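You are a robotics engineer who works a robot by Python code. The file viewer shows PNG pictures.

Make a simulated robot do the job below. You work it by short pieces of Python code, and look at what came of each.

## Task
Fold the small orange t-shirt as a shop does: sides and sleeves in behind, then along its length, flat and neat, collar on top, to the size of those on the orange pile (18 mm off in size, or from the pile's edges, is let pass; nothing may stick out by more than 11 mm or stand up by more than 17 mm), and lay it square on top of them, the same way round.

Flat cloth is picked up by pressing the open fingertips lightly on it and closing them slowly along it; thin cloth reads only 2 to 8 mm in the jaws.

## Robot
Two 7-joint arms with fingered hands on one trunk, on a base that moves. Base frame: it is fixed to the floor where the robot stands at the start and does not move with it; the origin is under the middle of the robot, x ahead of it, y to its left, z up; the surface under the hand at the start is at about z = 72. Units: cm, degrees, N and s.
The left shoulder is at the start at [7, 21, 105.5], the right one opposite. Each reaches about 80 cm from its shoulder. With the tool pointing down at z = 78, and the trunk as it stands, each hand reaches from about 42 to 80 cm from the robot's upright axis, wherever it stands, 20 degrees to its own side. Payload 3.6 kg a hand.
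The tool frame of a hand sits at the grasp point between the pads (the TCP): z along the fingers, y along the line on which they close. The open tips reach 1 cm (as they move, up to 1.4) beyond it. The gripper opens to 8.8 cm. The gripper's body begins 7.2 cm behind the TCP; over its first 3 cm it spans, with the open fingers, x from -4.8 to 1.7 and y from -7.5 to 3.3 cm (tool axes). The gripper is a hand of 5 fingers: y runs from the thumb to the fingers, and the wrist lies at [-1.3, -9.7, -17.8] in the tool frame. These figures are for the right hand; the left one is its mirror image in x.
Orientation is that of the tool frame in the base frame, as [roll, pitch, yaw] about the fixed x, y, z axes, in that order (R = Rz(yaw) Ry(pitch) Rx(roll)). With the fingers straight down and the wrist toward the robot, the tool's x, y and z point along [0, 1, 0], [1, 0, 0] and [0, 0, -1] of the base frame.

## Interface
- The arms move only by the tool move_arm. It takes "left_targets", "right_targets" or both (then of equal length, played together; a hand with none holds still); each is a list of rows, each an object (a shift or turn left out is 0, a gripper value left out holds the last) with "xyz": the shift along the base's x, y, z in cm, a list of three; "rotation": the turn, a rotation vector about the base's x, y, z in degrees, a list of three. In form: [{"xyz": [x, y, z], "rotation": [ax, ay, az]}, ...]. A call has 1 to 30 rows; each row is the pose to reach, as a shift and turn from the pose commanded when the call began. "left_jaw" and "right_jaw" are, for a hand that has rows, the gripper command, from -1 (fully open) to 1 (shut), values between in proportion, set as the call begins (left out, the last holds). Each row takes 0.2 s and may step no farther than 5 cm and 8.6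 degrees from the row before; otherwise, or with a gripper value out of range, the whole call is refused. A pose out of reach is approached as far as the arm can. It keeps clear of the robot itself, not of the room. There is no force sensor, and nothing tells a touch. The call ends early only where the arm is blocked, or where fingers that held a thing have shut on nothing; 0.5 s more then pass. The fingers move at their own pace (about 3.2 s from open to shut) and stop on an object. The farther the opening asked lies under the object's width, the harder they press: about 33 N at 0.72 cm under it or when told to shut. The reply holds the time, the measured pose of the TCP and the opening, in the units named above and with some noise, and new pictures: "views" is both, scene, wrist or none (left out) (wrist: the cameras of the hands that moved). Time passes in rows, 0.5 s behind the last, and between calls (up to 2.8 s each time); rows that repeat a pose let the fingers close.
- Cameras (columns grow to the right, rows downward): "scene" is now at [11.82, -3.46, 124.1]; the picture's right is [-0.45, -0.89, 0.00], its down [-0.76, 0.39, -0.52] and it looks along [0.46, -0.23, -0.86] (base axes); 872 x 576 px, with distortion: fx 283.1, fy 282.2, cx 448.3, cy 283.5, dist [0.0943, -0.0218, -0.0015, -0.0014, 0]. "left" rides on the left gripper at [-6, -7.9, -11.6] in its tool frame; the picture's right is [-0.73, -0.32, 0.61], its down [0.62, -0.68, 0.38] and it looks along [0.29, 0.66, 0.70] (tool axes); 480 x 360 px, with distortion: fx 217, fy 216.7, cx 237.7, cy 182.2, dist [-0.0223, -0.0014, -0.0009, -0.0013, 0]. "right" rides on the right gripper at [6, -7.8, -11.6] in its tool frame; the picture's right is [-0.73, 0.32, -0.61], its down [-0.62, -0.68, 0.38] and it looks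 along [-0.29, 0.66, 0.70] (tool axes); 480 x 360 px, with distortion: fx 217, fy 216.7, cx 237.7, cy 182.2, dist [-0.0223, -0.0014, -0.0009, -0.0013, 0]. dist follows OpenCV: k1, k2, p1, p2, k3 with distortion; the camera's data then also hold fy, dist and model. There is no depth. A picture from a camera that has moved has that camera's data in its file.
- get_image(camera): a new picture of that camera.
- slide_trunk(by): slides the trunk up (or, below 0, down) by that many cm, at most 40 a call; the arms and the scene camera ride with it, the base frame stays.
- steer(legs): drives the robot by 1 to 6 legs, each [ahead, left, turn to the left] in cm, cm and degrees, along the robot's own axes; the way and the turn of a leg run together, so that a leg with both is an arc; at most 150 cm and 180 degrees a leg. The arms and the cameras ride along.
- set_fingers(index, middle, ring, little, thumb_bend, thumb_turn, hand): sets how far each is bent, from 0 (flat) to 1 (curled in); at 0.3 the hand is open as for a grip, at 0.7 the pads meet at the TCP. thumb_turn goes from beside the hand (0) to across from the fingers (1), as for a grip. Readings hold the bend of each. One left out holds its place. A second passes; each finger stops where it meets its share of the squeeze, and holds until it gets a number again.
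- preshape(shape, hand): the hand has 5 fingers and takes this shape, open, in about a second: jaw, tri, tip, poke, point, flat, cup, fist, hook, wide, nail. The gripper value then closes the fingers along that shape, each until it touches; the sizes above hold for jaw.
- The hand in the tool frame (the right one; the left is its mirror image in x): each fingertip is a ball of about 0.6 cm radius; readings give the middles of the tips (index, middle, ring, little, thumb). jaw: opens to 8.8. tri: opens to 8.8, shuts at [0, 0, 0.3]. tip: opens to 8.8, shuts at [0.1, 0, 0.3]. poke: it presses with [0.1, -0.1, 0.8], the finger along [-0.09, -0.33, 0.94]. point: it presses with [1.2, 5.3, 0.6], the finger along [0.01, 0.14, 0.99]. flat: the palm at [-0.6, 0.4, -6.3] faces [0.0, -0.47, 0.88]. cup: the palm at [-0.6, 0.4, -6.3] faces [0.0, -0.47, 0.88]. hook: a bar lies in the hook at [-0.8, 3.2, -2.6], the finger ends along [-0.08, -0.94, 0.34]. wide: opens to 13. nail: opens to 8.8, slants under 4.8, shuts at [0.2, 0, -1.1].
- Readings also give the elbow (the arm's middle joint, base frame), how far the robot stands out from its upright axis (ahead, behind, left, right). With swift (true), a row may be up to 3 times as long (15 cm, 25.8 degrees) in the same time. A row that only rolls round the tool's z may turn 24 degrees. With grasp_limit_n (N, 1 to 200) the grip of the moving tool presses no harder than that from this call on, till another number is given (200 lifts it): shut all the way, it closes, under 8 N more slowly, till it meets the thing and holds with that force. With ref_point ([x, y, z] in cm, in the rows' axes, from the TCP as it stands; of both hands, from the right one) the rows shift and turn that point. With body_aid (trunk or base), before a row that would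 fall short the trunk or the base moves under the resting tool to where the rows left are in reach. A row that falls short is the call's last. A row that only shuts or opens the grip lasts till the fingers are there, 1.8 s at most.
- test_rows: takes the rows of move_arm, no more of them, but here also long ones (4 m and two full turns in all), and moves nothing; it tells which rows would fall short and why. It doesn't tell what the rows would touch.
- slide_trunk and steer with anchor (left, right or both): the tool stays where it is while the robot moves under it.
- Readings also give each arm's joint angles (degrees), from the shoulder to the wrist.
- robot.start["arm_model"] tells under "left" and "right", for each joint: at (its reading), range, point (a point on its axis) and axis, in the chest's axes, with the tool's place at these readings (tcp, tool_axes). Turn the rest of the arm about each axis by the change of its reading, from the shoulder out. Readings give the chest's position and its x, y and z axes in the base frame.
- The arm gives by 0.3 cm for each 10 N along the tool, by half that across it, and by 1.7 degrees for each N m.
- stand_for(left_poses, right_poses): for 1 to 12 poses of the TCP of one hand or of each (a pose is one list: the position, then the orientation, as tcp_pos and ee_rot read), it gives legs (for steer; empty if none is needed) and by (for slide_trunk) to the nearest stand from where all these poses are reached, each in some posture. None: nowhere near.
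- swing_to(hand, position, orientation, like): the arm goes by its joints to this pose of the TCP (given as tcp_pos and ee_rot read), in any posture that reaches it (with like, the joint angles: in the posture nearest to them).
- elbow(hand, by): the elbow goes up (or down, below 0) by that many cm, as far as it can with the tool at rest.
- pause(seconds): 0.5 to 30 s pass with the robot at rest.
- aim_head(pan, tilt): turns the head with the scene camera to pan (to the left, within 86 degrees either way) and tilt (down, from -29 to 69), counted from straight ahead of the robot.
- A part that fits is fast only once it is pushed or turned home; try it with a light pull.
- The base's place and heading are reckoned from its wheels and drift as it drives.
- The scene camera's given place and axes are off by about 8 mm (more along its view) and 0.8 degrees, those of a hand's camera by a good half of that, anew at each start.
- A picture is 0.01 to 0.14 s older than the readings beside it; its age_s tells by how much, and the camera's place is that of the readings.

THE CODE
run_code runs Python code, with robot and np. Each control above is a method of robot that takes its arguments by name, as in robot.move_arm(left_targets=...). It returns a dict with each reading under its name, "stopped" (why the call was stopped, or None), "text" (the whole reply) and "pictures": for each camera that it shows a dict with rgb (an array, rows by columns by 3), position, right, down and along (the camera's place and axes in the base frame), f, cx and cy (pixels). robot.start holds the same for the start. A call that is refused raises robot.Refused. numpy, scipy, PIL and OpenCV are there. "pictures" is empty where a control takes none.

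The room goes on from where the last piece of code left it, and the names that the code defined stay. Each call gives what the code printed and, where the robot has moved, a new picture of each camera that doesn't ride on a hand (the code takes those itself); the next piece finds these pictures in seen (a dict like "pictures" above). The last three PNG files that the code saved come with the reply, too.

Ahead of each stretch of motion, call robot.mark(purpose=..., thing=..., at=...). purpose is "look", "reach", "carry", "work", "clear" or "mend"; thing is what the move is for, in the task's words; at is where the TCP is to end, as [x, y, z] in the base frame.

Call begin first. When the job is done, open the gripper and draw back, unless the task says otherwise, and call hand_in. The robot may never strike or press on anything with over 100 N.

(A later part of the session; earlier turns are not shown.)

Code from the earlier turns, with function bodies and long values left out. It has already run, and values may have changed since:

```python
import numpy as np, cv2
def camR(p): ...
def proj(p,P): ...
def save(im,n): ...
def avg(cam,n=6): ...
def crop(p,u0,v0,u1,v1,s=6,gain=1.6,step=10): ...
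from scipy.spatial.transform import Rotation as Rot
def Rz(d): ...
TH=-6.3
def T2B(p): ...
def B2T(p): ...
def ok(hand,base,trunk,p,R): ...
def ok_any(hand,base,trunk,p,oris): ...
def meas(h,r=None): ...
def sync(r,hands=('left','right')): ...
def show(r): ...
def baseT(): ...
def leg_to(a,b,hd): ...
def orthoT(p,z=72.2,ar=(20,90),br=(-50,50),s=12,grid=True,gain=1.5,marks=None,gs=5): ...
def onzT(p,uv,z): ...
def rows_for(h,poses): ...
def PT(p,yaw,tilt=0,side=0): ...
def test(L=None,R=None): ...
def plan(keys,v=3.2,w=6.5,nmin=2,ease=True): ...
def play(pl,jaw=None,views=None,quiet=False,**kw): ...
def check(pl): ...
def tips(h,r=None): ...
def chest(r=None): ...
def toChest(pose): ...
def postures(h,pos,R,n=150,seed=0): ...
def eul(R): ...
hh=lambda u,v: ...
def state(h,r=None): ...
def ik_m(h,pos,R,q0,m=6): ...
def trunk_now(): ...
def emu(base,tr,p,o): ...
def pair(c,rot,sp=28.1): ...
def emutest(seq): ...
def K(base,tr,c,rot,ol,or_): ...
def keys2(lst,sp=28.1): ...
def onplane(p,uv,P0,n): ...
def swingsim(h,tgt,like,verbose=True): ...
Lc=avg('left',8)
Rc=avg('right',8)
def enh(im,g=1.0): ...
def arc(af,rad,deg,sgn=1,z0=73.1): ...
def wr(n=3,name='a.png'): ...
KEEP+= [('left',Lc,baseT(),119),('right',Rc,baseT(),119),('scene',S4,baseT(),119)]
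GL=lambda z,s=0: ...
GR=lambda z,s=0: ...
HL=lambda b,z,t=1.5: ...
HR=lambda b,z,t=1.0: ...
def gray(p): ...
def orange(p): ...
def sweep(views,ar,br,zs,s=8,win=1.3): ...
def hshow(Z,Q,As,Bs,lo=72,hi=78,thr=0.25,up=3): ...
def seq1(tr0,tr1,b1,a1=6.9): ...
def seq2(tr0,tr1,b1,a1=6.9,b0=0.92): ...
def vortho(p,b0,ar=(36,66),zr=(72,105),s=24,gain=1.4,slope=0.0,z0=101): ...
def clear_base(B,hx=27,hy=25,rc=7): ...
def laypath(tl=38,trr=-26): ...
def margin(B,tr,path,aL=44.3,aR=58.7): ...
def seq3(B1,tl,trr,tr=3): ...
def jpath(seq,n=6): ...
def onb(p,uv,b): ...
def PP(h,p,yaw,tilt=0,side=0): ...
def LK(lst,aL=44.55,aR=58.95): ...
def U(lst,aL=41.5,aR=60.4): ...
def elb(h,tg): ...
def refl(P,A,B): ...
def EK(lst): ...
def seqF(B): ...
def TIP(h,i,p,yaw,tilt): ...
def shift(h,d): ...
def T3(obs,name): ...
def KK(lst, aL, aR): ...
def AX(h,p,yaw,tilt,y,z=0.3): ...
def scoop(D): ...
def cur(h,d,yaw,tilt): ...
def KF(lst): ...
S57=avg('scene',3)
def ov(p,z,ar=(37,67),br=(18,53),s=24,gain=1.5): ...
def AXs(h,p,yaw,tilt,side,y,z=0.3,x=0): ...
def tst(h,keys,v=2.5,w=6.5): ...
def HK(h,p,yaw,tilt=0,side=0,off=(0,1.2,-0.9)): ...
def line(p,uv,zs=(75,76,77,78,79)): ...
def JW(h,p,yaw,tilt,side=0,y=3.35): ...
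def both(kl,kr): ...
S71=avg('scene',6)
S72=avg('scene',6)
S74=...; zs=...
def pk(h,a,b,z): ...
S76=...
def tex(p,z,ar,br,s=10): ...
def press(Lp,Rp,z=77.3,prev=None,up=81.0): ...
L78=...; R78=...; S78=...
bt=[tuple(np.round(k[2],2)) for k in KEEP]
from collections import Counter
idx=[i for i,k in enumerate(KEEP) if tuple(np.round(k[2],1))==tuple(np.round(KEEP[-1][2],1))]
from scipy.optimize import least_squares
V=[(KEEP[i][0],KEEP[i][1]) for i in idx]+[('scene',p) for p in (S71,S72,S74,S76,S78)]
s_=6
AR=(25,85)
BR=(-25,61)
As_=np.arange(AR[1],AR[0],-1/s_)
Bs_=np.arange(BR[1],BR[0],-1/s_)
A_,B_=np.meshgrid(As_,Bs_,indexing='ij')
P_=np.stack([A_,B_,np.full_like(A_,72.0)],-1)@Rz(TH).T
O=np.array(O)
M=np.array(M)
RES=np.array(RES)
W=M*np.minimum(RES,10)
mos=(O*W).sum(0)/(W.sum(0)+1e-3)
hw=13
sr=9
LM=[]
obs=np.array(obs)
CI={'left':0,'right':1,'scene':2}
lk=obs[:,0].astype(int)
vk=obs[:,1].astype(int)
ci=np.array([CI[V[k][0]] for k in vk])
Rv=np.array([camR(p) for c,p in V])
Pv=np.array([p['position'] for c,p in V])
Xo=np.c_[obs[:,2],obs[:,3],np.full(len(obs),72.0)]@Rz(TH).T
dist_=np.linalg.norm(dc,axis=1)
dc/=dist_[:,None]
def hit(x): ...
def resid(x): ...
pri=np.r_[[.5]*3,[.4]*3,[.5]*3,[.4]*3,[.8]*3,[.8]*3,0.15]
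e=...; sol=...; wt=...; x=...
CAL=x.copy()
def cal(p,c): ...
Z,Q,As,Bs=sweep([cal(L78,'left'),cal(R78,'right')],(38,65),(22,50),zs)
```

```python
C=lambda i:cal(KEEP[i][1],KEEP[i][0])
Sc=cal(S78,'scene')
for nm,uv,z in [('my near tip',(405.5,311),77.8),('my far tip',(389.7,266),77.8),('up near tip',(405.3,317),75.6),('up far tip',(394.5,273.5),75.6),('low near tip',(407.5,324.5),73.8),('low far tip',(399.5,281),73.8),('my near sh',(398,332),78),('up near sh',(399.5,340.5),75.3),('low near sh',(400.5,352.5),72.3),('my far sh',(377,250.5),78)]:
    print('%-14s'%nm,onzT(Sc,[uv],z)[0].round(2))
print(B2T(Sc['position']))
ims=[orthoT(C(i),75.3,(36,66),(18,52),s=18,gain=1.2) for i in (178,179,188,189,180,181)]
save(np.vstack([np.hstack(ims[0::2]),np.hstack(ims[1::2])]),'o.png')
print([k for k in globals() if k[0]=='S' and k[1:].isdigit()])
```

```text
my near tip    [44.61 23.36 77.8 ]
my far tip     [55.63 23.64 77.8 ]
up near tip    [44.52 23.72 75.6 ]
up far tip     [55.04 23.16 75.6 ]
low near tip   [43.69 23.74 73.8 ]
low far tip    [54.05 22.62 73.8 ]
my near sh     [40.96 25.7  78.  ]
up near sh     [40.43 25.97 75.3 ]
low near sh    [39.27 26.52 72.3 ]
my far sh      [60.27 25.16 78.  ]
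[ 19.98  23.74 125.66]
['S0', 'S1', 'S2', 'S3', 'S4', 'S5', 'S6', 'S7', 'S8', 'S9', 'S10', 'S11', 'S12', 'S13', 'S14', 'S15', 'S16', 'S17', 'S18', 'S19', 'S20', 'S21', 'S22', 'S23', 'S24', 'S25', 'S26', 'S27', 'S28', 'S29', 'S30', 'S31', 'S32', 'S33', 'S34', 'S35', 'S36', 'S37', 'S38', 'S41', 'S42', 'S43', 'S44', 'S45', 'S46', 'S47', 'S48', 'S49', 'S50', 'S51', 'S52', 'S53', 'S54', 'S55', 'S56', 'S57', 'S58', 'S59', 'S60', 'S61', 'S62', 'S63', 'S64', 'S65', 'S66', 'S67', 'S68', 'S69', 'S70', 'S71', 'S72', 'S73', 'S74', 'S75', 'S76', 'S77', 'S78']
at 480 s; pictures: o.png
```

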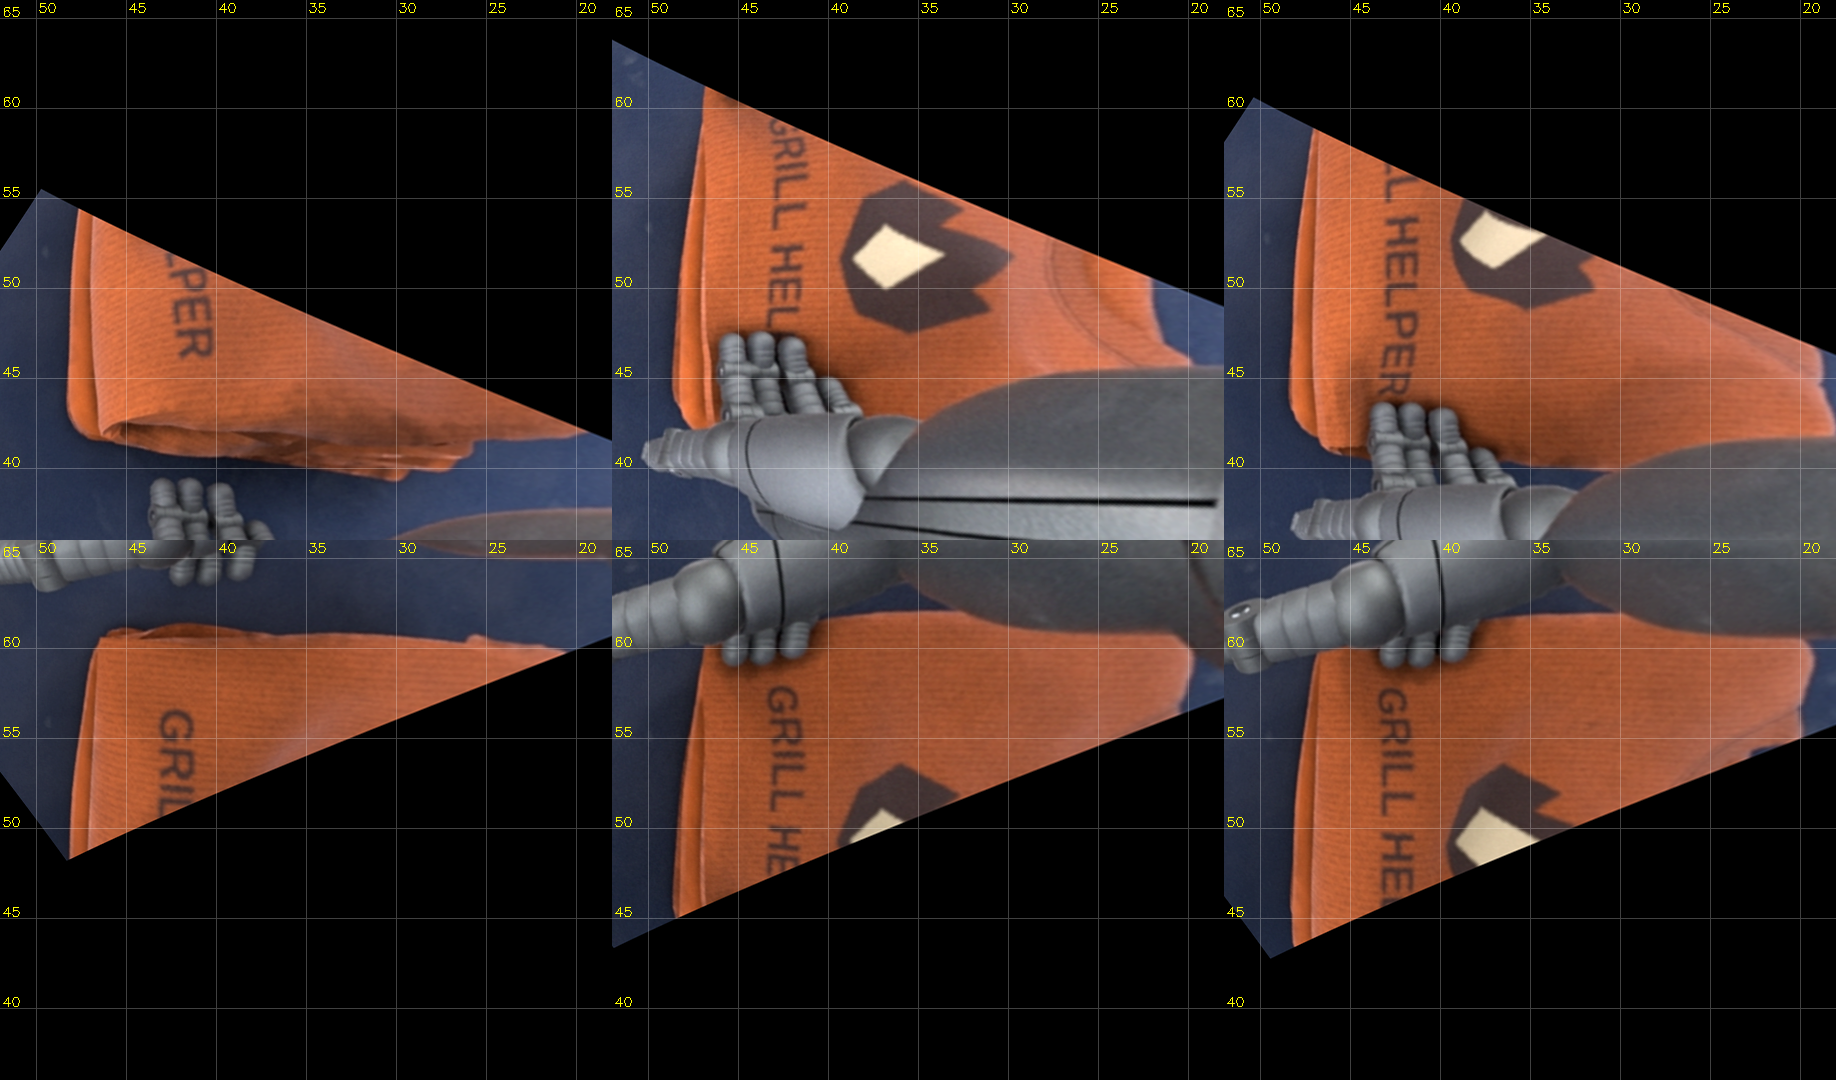

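```python
for k in range(46,66):
    p=globals()['S%d'%k]; print(k,B2T(p['position']).round(1),end=' | ')
ims=[orthoT(cal(globals()['S%d'%k],'scene'),75.5,(36,66),(16,52),s=10,gain=1.7) for k in range(48,68)]
for k,im in zip(range(48,68),ims): cv2.putText(im,str(k),(160,290),0,0.7,(0,255,0),2)
save(np.vstack([np.hstack(ims[i:i+5]) for i in range(0,20,5)]),'o.png')
```

```text
46 [ 19.8  23.2 127. ] | 47 [ 19.9  23.2 126.9] | 48 [ 19.7  23.3 126.9] | 49 [ 19.8  23.3 126.9] | 50 [ 19.8  23.2 126.9] | 51 [ 19.9  23.3 127. ] | 52 [ 19.9  23.2 126.9] | 53 [ 19.8  23.2 126.9] | 54 [ 19.7  23.3 127. ] | 55 [ 19.9  23.2 126.9] | 56 [ 19.9  23.3 126.9] | 57 [ 19.9  23.6 127. ] | 58 [ 19.9  23.4 126.9] | 59 [ 19.9  23.4 127. ] | 60 [ 19.9  23.4 126.9] | 61 [ 19.9  23.3 126.9] | 62 [ 20.   23.4 127. ] | 63 [ 19.9  23.3 126.7] | 64 [ 19.9  23.5 126.9] | 65 [ 19.9  23.4 127. ] |
at 480 s; pictures: o.png
```

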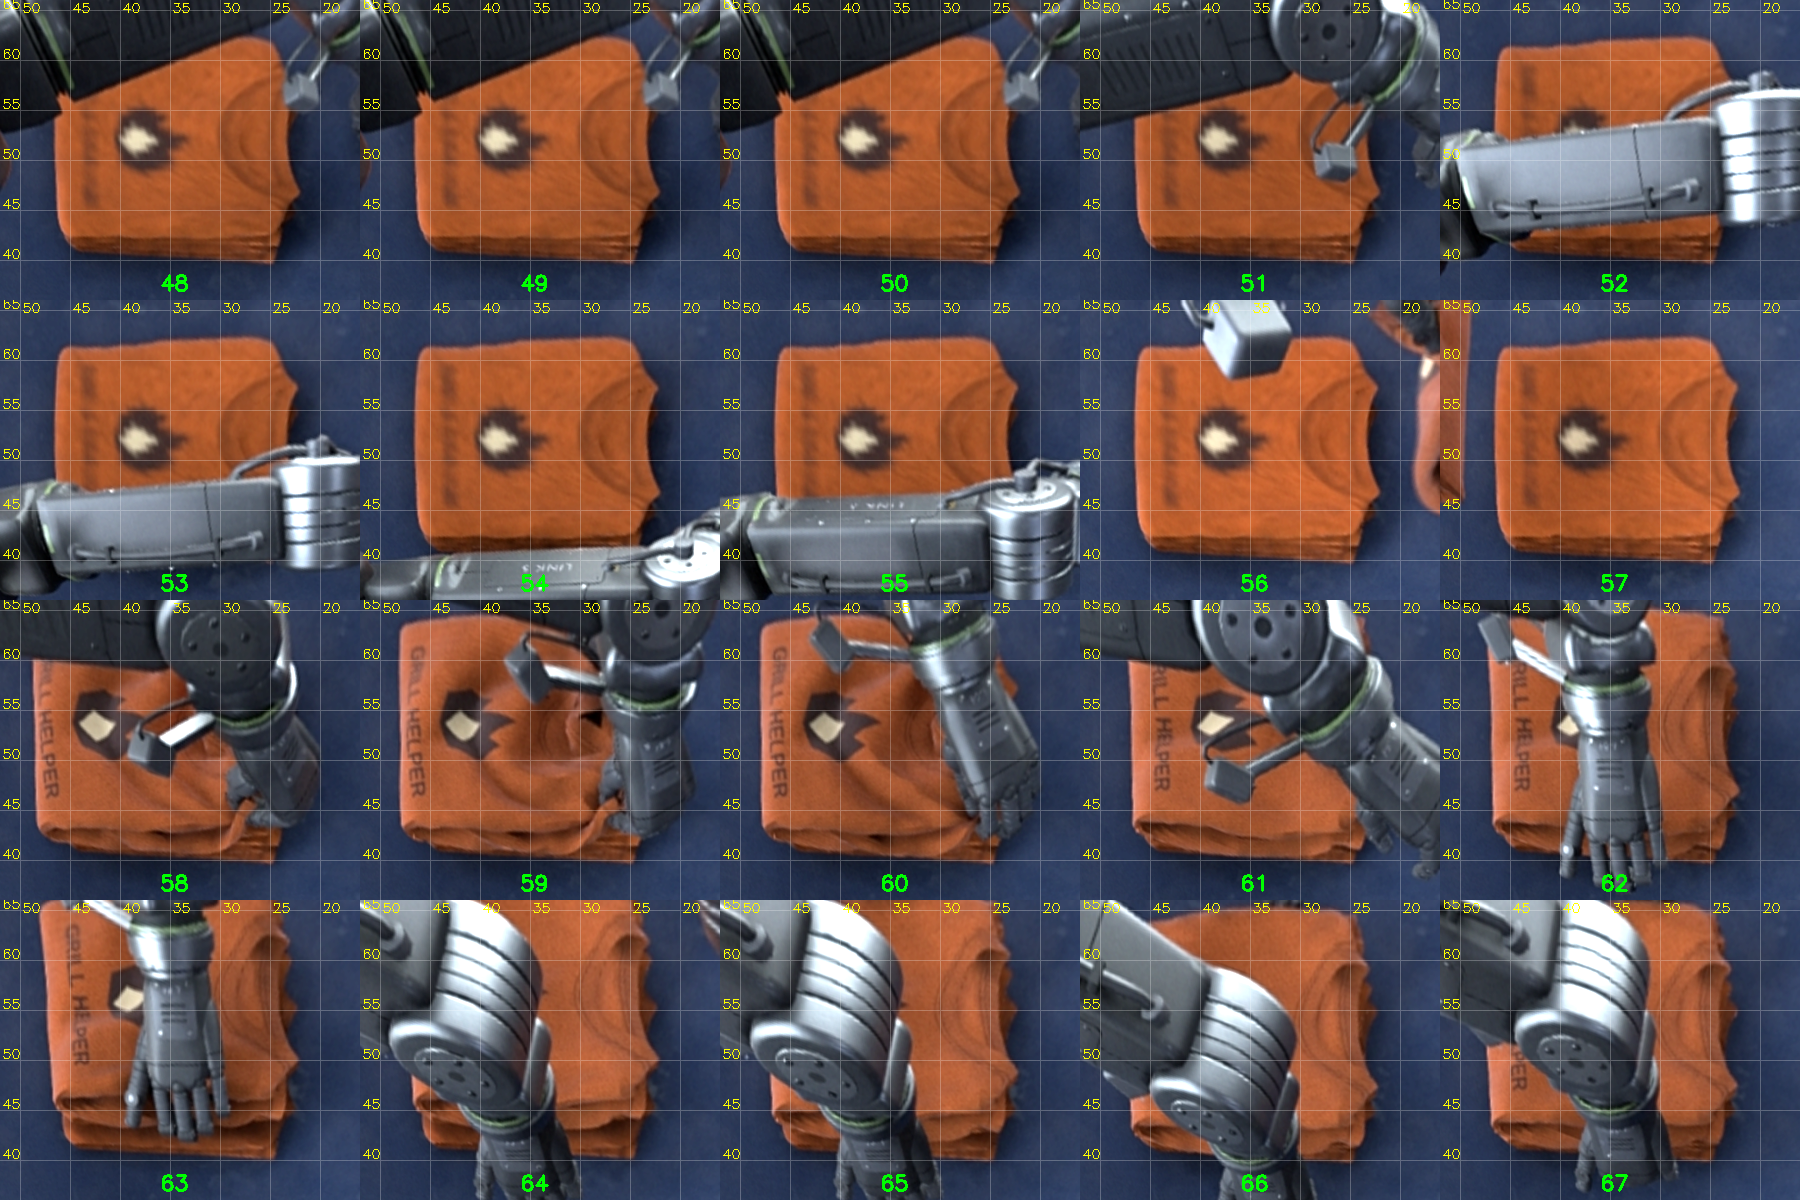

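```python
im=orthoT(cal(S57,'scene'),75.5,(38,65),(19,50),s=32,gain=1.7)
save(im,'o.png')
```

```text
at 480 s; pictures: o.png
```

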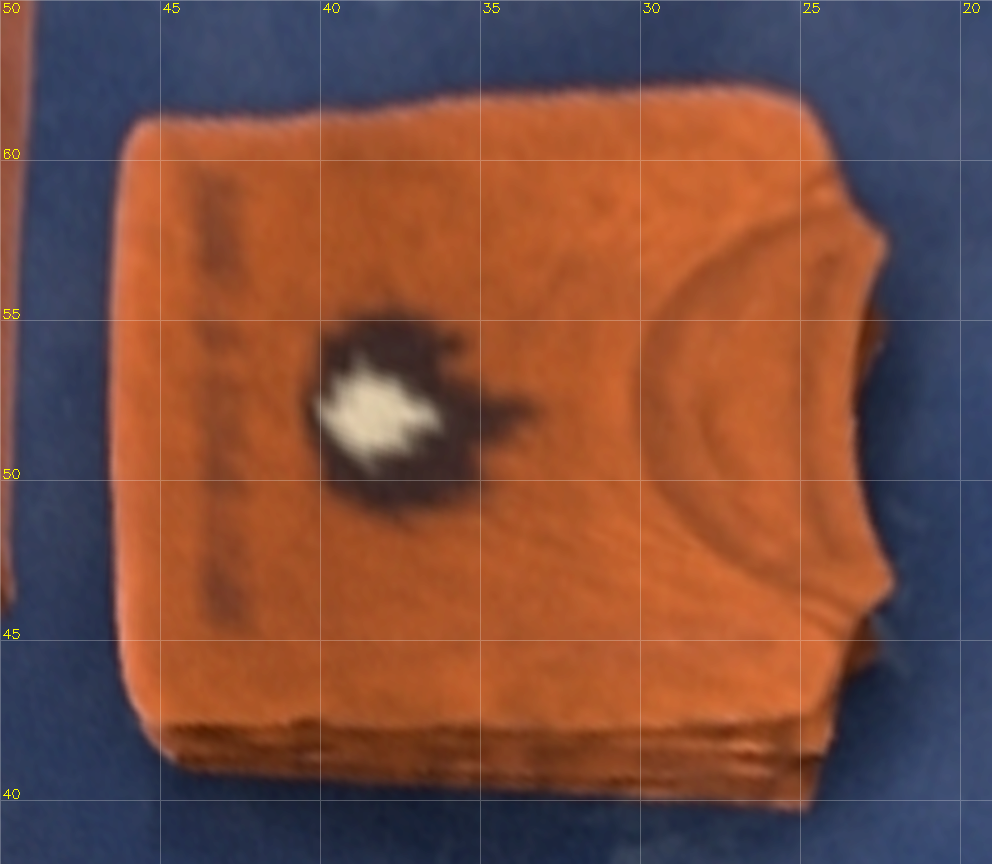

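```python
kL=[pk('left',47.0,34.5,85)]; kR=[pk('right',63.0,34.2,85)]
pl=plan({'left':kL,'right':kR},v=2.5)
if check(pl):
    robot.mark(purpose='look',thing='far side of the folded orange t-shirt',at=[float(x) for x in kR[-1][0]])
    r=play(pl,quiet=True)
    S79=avg('scene',4); wr(5,'w.png'); L79,R79=Lc,Rc
    l,rr=cal(L79,'left'),cal(R79,'right')
    Z,Q,As,Bs=sweep([l,rr,cal(L78,'left'),cal(R78,'right')],(38,65),(22,50),zs); save(hshow(Z,Q,As,Bs,75,82,up=4),'h.png')
    P0=np.array([(42.3,25),(42.3,45),(43.5,46.1),(52,46.6),(60.3,46.2),(61.3,45.4),(61.4,41),(62.1,35),(62.3,26.5),(61.7,24.8),(58.8,23.6),(57.4,22.3),(52,23.4),(46.75,22.1),(45.8,23.2),(43.3,24.3)])
    th=np.radians(-4.1); PILE=(P0-[52.07,22.2])@np.array([[np.cos(th),np.sin(th)],[-np.sin(th),np.cos(th)]])+[49.78,23.44]
    save(np.hstack([ov(cal(L78,'left'),77.5,(37,65),(20,52),s=26,gain=1.2),ov(rr,77.5,(37,65),(20,52),s=26,gain=1.2)]),'o.png')
```

```text
6 rows: ['every row is in reach']
at 482 s; pictures: scene, w.png, h.png, o.png
```

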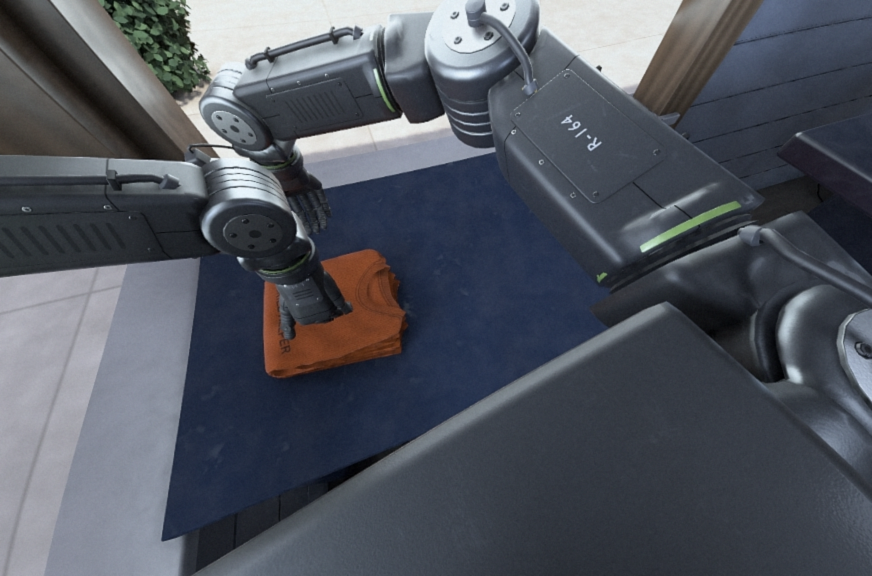

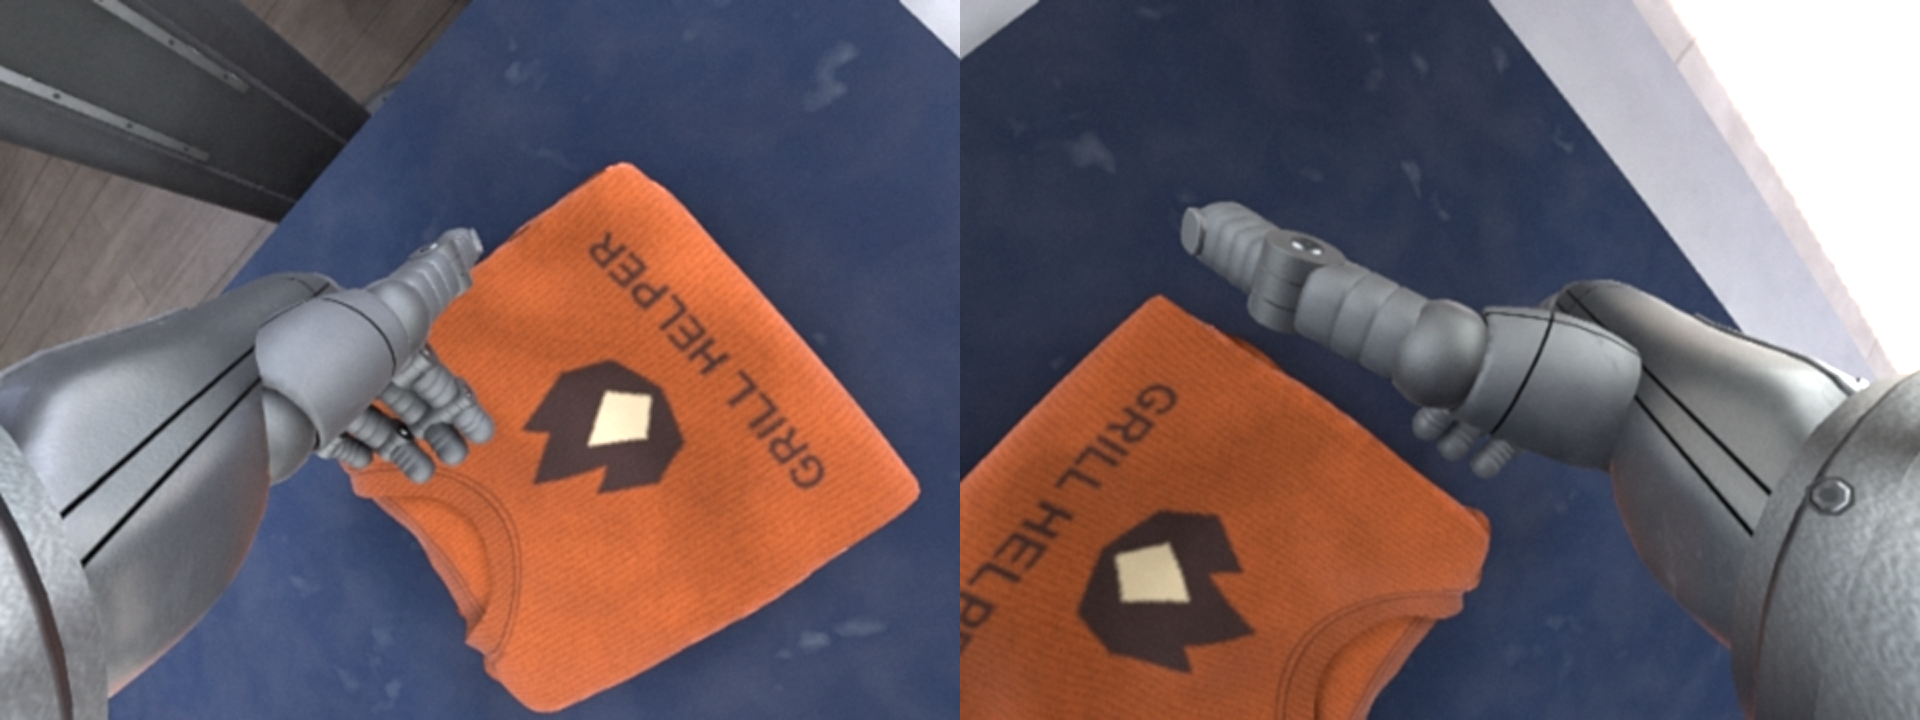

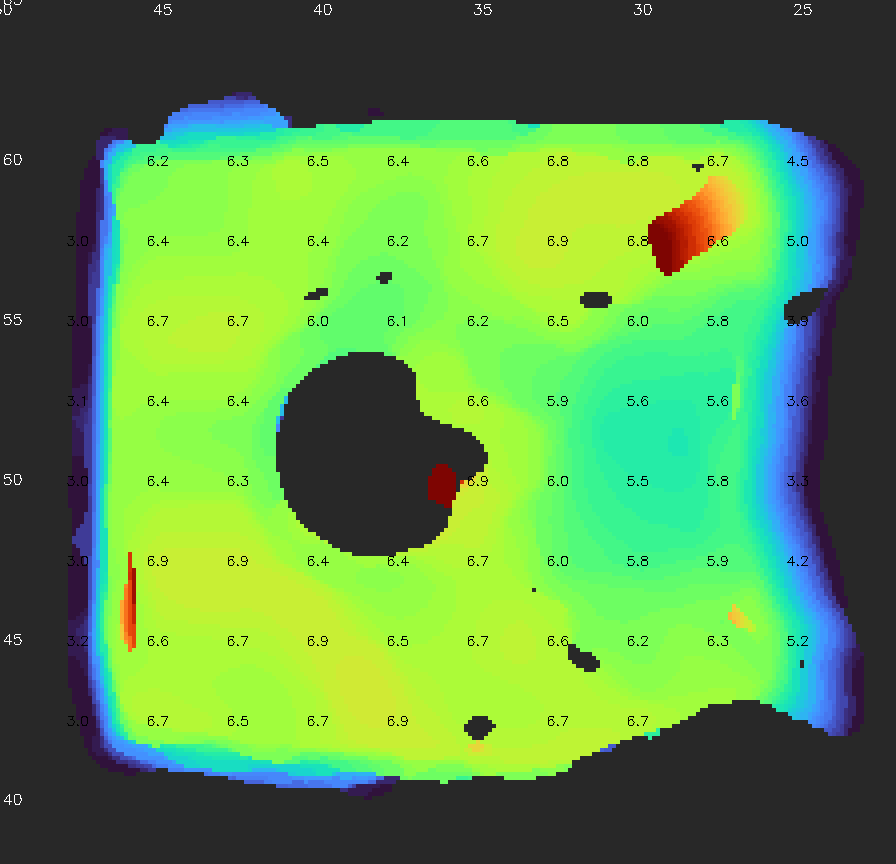

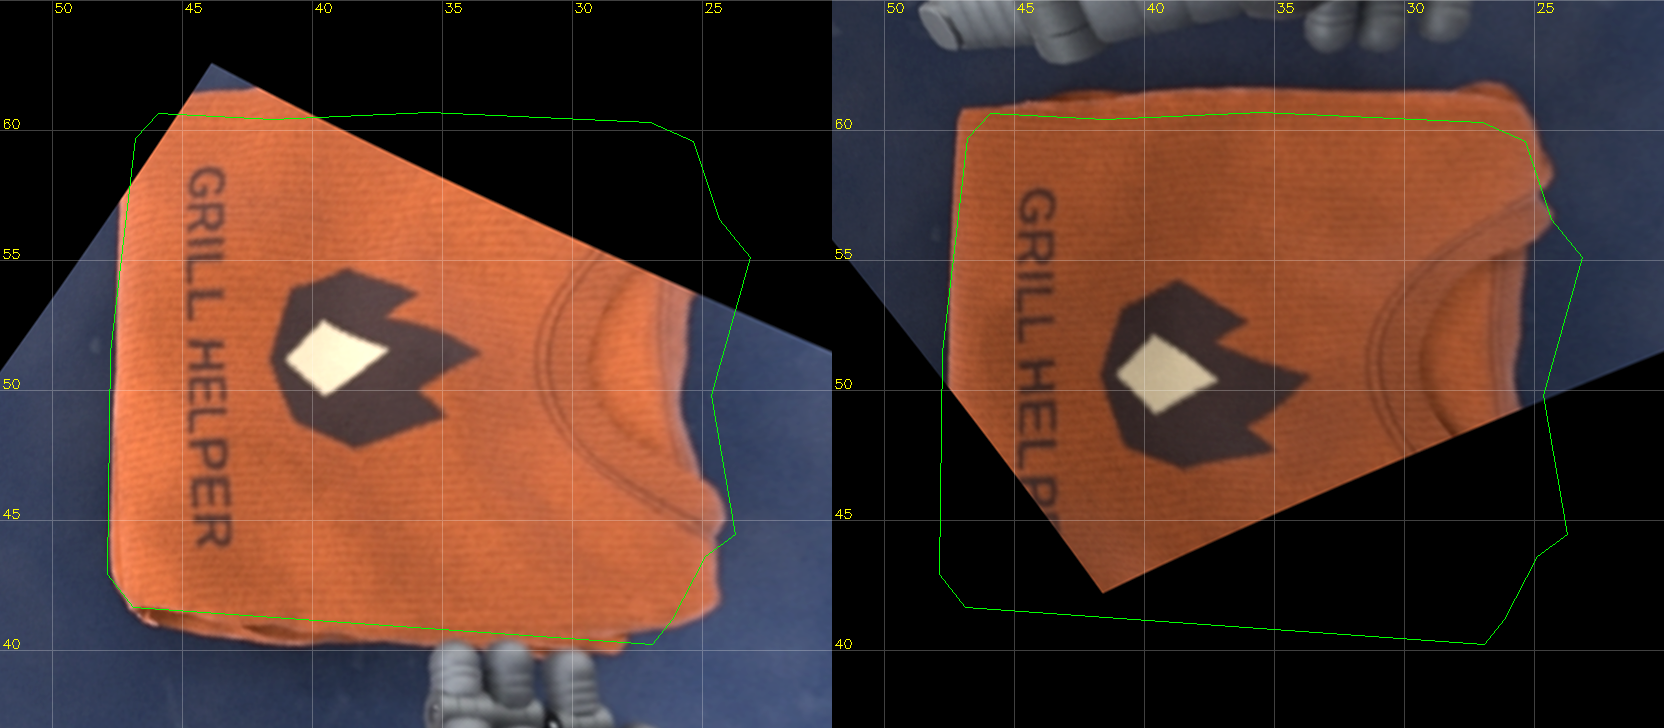

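```python
G=np.array([[a,b,75.5] for a in (42,47,52,57,62) for b in (23,29,35,41,46)])@Rz(TH).T
cands=[]
for i,k in enumerate(KEEP):
    if k[3]>392: break
    uv=proj(k[1],G); ins=((uv[:,0]>0)&(uv[:,0]<480)&(uv[:,1]>0)&(uv[:,1]<360))
    if ins.sum()>=12: cands.append(i); print(i,k[0],round(k[3]),ins.sum(),B2T(k[1]['position']).round(1))
ims=[]
for i in cands[-24:]:
    im=orthoT(C(i),75.5,(36,66),(16,52),s=8,gain=1.3); cv2.putText(im,str(i),(120,230),0,0.7,(0,255,0),2); ims.append(im)
while len(ims)%6: ims.append(ims[0]*0)
save(np.vstack([np.hstack(ims[i:i+6]) for i in range(0,len(ims),6)]),'o.png')
```

```text
0 left 119 25 [19.6 -2.5 94.7]
2 scene 119 17 [  3.6 -12.4 136.1]
3 left 122 13 [42.7  1.2 85.8]
5 left 126 25 [23.6 -3.  86.7]
7 left 130 25 [23.9 -2.9 84.7]
9 left 132 25 [19.9  2.7 90.1]
17 scene 142 17 [  3.6 -12.4 136.1]
24 right 153 18 [ 52.4 -36.2  88.1]
26 right 157 15 [ 52.3 -34.2  84.8]
28 right 159 17 [ 52.4 -31.4  90.9]
30 right 164 21 [ 52.9  -3.6 100.3]
32 right 167 14 [52.4  9.3 91. ]
34 right 173 24 [52.3  8.7 93. ]
36 right 176 24 [51.6 -3.4 89.6]
38 right 181 25 [51.4 10.7 92.1]
39 left 184 18 [37.1 41.9 99.5]
40 right 184 25 [ 51.  -10.9  96.6]
42 left 184 18 [37.1 41.9 99.5]
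43 right 184 25 [ 51.  -10.9  96.6]
45 right 188 25 [50.5 -7.6 88.1]
47 right 189 20 [50.4 -8.1 83.5]
49 right 191 25 [50.2 -9.1 82.1]
51 right 195 25 [ 52.3 -20.4  86.2]
53 right 198 25 [ 52.3 -10.9 113.6]
55 right 205 25 [ 53.    6.3 113.6]
57 right 205 25 [ 53.    6.2 113.6]
58 left 209 12 [ 38.6  40.9 102.2]
59 right 209 24 [ 53.1  25.2 105.5]
60 left 212 25 [39.2 59.4 82.8]
63 right 222 25 [ 52.8   1.8 101.9]
65 right 232 25 [ 52.7 -19.9  81.4]
67 right 238 22 [54.   8.2 90.8]
69 right 243 22 [54.4  2.7 94.6]
71 right 250 25 [ 54.5 -42.6  82.9]
73 right 256 25 [ 48.  -37.9  95.8]
75 right 258 15 [ 54.  -38.7  85.5]
77 right 260 15 [ 54.8 -38.5  85.4]
79 right 262 20 [ 49.7 -39.8  86.4]
93 right 295 25 [ 52.6 -41.1  92.9]
95 right 299 25 [ 52.6 -41.1  92.9]
97 right 303 25 [ 52.5 -41.1  92.9]
99 right 308 25 [ 53.1 -40.9  88.7]
101 right 314 25 [ 53.1 -36.3  92.5]
103 right 319 12 [54.7 -0.1 93.3]
107 right 326 23 [54.   7.6 92.5]
109 right 333 23 [54.1  8.7 92.5]
111 right 333 23 [54.1  8.7 92.5]
123 right 349 20 [55.2  7.7 93.2]
129 right 357 21 [ 47.5 -11.   87.5]
131 right 358 18 [ 47.4 -11.1  85.2]
133 right 361 18 [ 47.3 -12.7  85.4]
135 right 364 18 [ 47.2 -13.8  85.4]
137 right 366 17 [55.   5.5 92.4]
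147 right 385 25 [ 54.1  15.4 108.9]
148 left 391 25 [ 36.7  56.8 112. ]
at 482 s; pictures: o.png
```

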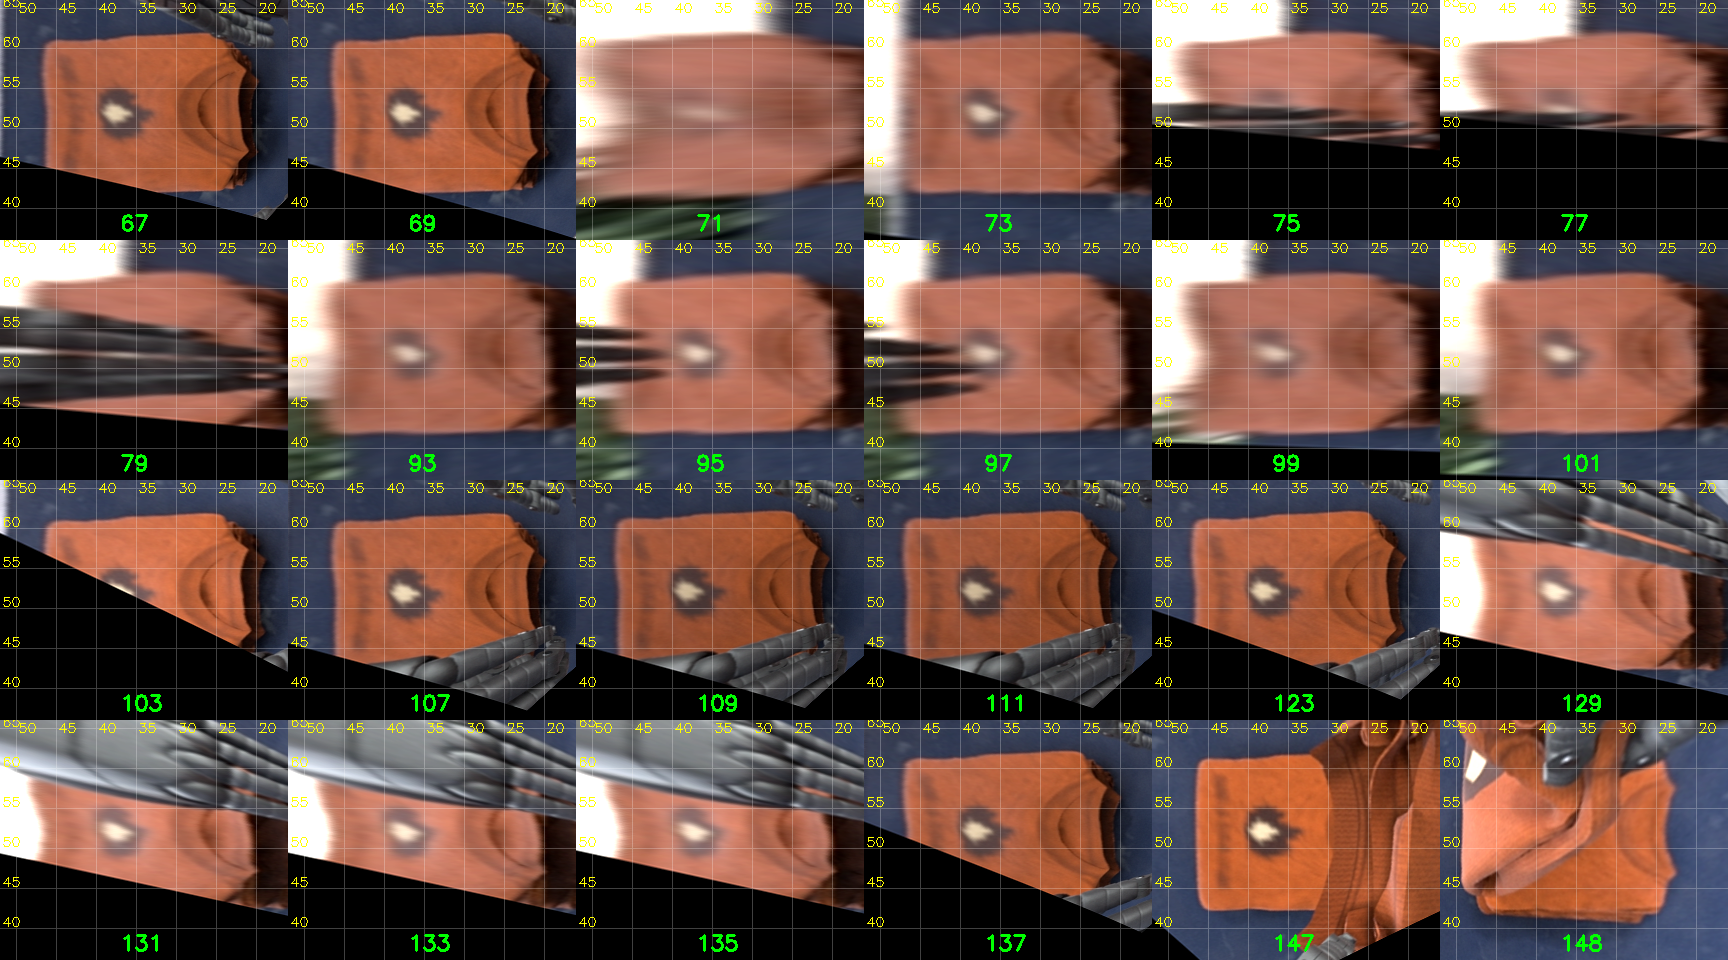

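```python
def edge(p,z,b,side,s=40):
    As=np.arange(37,45,1/s) if side<0 else np.arange(65,57,-1/s)
    P=np.stack([As,np.full_like(As,b),np.full_like(As,z)],-1)@Rz(TH).T
    uv=proj(p,P).astype(np.float32); v=cv2.remap(p['rgb'].astype(np.float32),uv[None,:,0],uv[None,:,1],cv2.INTER_LINEAR)[0]
    c=(v[:,0]-v[:,2]); ok=v.sum(1)>0
    if not ok.any() or c.max()<40: return np.nan
    i=np.argmax(c>20); bg=v[max(0,i-16)]
    if i<16 or not(bg[2]>1.1*bg[0]): return np.nan
    return As[i]
VV={'L78':cal(L78,'left'),'L79':cal(L79,'left'),'R78':cal(R78,'right'),'R79':cal(R79,'right'),'S79':cal(S79,'scene')}
for k,p in VV.items(): print(k,B2T(p['position']).round(1))
for side in (-1,1):
    print('side',side)
    for b in np.arange(25,48,1.5):
        print('b %.1f '%b,'  '.join('%s %.2f'%(k,edge(p,77.8,b,side)) for k,p in VV.items()))
S79b=avg('scene',12)
save(crop(S79b,255,320,415,390,s=11,gain=2.2,step=10),'c.png')
save(np.hstack([crop(R79,90,130,290,320,s=4,gain=1.5),crop(L78,175,120,375,310,s=4,gain=1.3)]),'c2.png')
```

```text
L78 [40.  43.3 99.6]
L79 [47.5 41.8 99.6]
R78 [ 54.2  43.2 100.2]
R79 [ 61.6  41.6 100.2]
S79 [ 20.   23.7 125.7]
side -1
b 25.0  L78 41.47  L79 nan  R78 nan  R79 nan  S79 nan
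b 26.5  L78 40.85  L79 nan  R78 nan  R79 nan  S79 37.40
b 28.0  L78 40.57  L79 nan  R78 nan  R79 nan  S79 37.57
b 29.5  L78 39.87  L79 nan  R78 nan  R79 nan  S79 37.85
b 31.0  L78 39.85  L79 nan  R78 nan  R79 nan  S79 38.10
b 32.5  L78 nan  L79 nan  R78 nan  R79 nan  S79 38.30
b 34.0  L78 nan  L79 nan  R78 39.87  R79 nan  S79 38.50
b 35.5  L78 40.15  L79 nan  R78 39.95  R79 nan  S79 38.75
b 37.0  L78 40.27  L79 nan  R78 39.97  R79 nan  S79 38.92
b 38.5  L78 40.27  L79 nan  R78 40.22  R79 nan  S79 39.12
b 40.0  L78 40.22  L79 40.47  R78 40.45  R79 nan  S79 39.37
b 41.5  L78 40.20  L79 40.57  R78 40.67  R79 nan  S79 39.55
b 43.0  L78 40.42  L79 40.77  R78 40.72  R79 nan  S79 39.77
b 44.5  L78 40.60  L79 40.97  R78 40.97  R79 nan  S79 39.95
b 46.0  L78 40.92  L79 41.22  R78 41.17  R79 nan  S79 40.70
b 47.5  L78 42.37  L79 43.70  R78 43.92  R79 nan  S79 nan
side 1
b 25.0  L78 nan  L79 nan  R78 nan  R79 nan  S79 nan
b 26.5  L78 nan  L79 61.60  R78 59.77  R79 61.80  S79 61.52
b 28.0  L78 nan  L79 61.70  R78 59.32  R79 61.65  S79 61.77
b 29.5  L78 nan  L79 61.75  R78 nan  R79 61.57  S79 61.77
b 31.0  L78 nan  L79 61.82  R78 58.40  R79 61.57  S79 61.85
b 32.5  L78 nan  L79 61.80  R78 nan  R79 61.57  S79 61.85
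b 34.0  L78 nan  L79 61.75  R78 nan  R79 61.62  S79 61.72
b 35.5  L78 nan  L79 61.72  R78 nan  R79 61.67  S79 61.70
b 37.0  L78 nan  L79 61.67  R78 nan  R79 61.67  S79 nan
b 38.5  L78 nan  L79 61.67  R78 nan  R79 61.65  S79 nan
b 40.0  L78 nan  L79 61.55  R78 nan  R79 61.52  S79 nan
b 41.5  L78 nan  L79 61.37  R78 nan  R79 61.55  S79 nan
b 43.0  L78 61.30  L79 61.20  R78 61.15  R79 61.47  S79 nan
b 44.5  L78 nan  L79 61.07  R78 61.02  R79 61.15  S79 nan
b 46.0  L78 nan  L79 60.95  R78 60.90  R79 60.95  S79 59.77
b 47.5  L78 nan  L79 nan  R78 nan  R79 nan  S79 nan
at 482 s; pictures: c.png, c2.png
```

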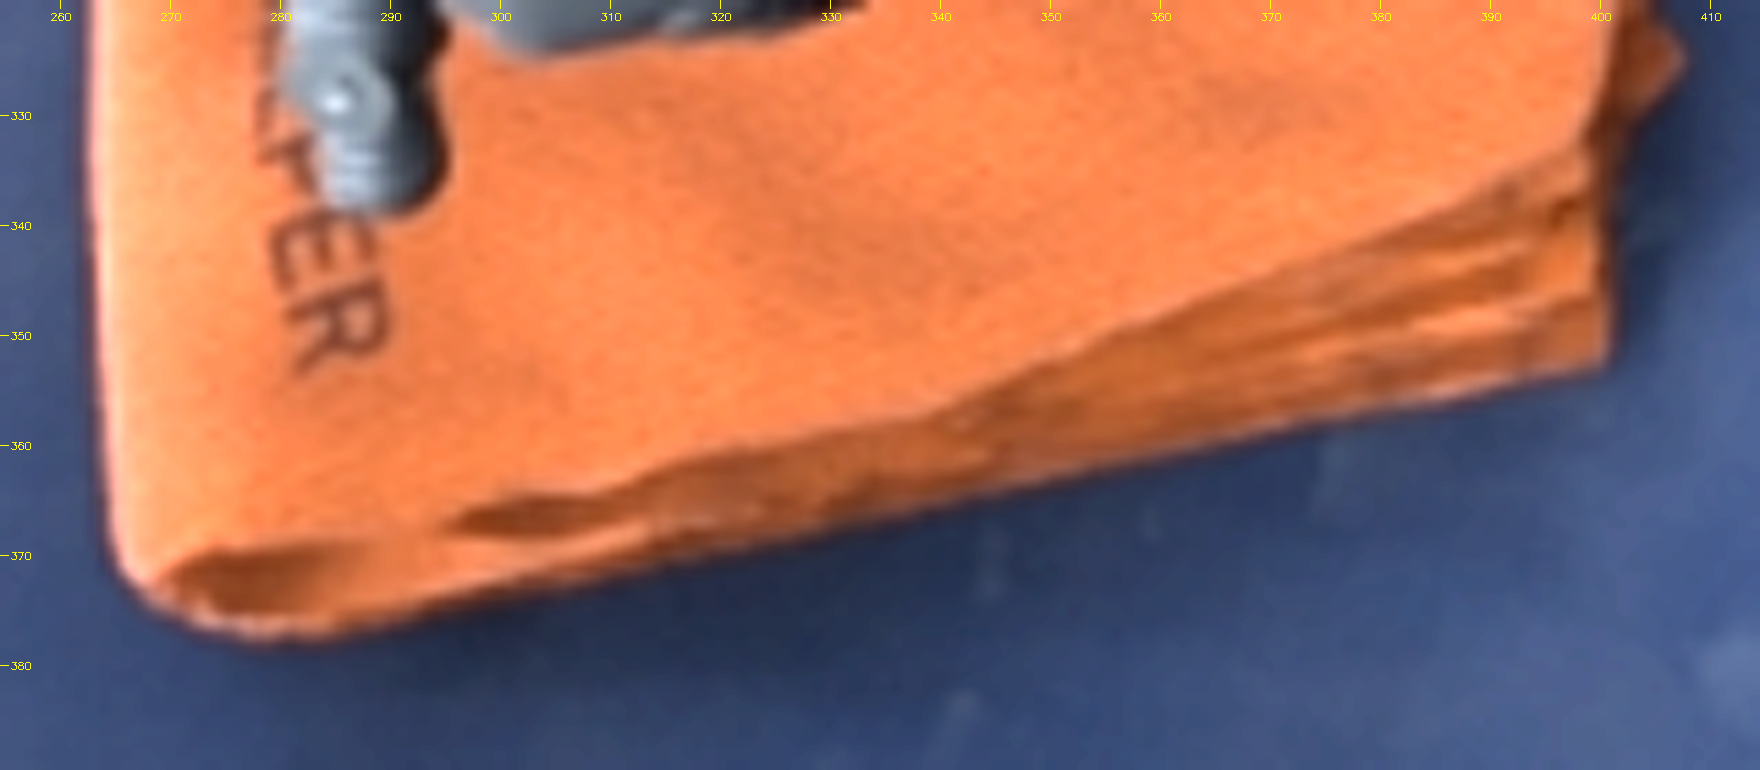

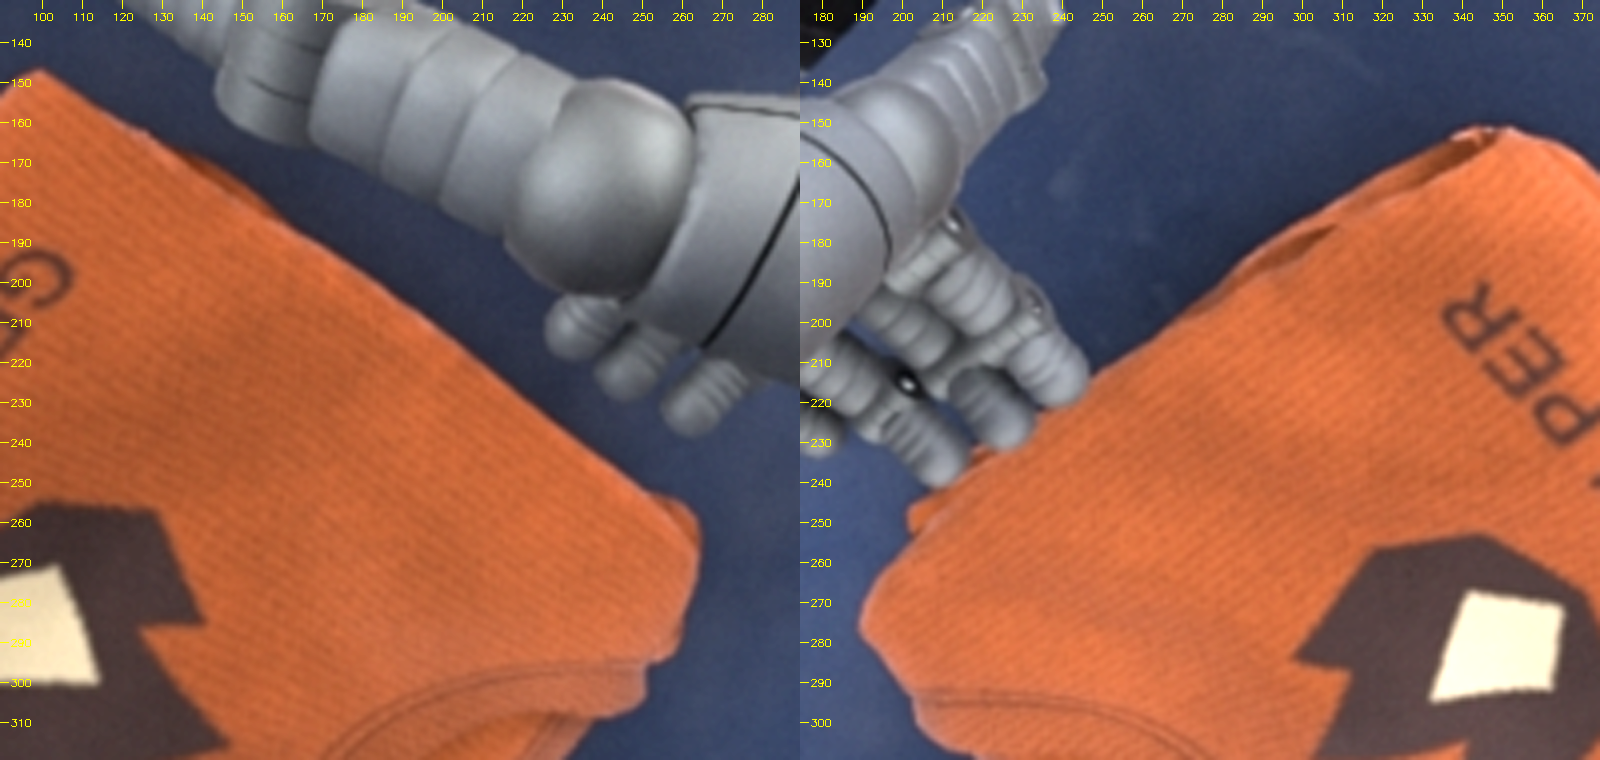

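```python
kL=[pk('left',44.6,30.5,83),pk('left',43.6,28.6,80.3),pk('left',43.6,28.6,77.62)]
kR=[pk('right',58.0,40.0,83),pk('right',55.6,42.8,80.3),pk('right',55.6,42.8,76.95)]
pl=plan({'left':kL,'right':kR},v=2.0)
if check(pl):
    robot.mark(purpose='reach',thing='near shoulder of the folded orange t-shirt',at=[float(x) for x in kL[-1][0]])
    r=play(pl,quiet=True)
    print(state('left'));print(state('right'))
    S80=avg('scene',4); wr(3,'w.png'); L80,R80=Lc,Rc
    save(crop(S80,250,230,430,400,s=6,gain=1.9),'c.png')
```

```text
10 rows: ['every row is in reach']
dz 0.02 tipz [77.77 77.75 77.92 78.93] bend [0.68, 0.69, 0.67, 0.55, 0.76, 0.13] rot [-145.0, 0.0, -96.3]
dz 0.36 tipz [77.41 77.5  77.7  83.3 ] bend [0.7, 0.7, 0.68, 0.4, 0.41, 0.14] rot [-150.4, 0.3, 83.6]
at 484 s; pictures: scene, w.png, c.png
```

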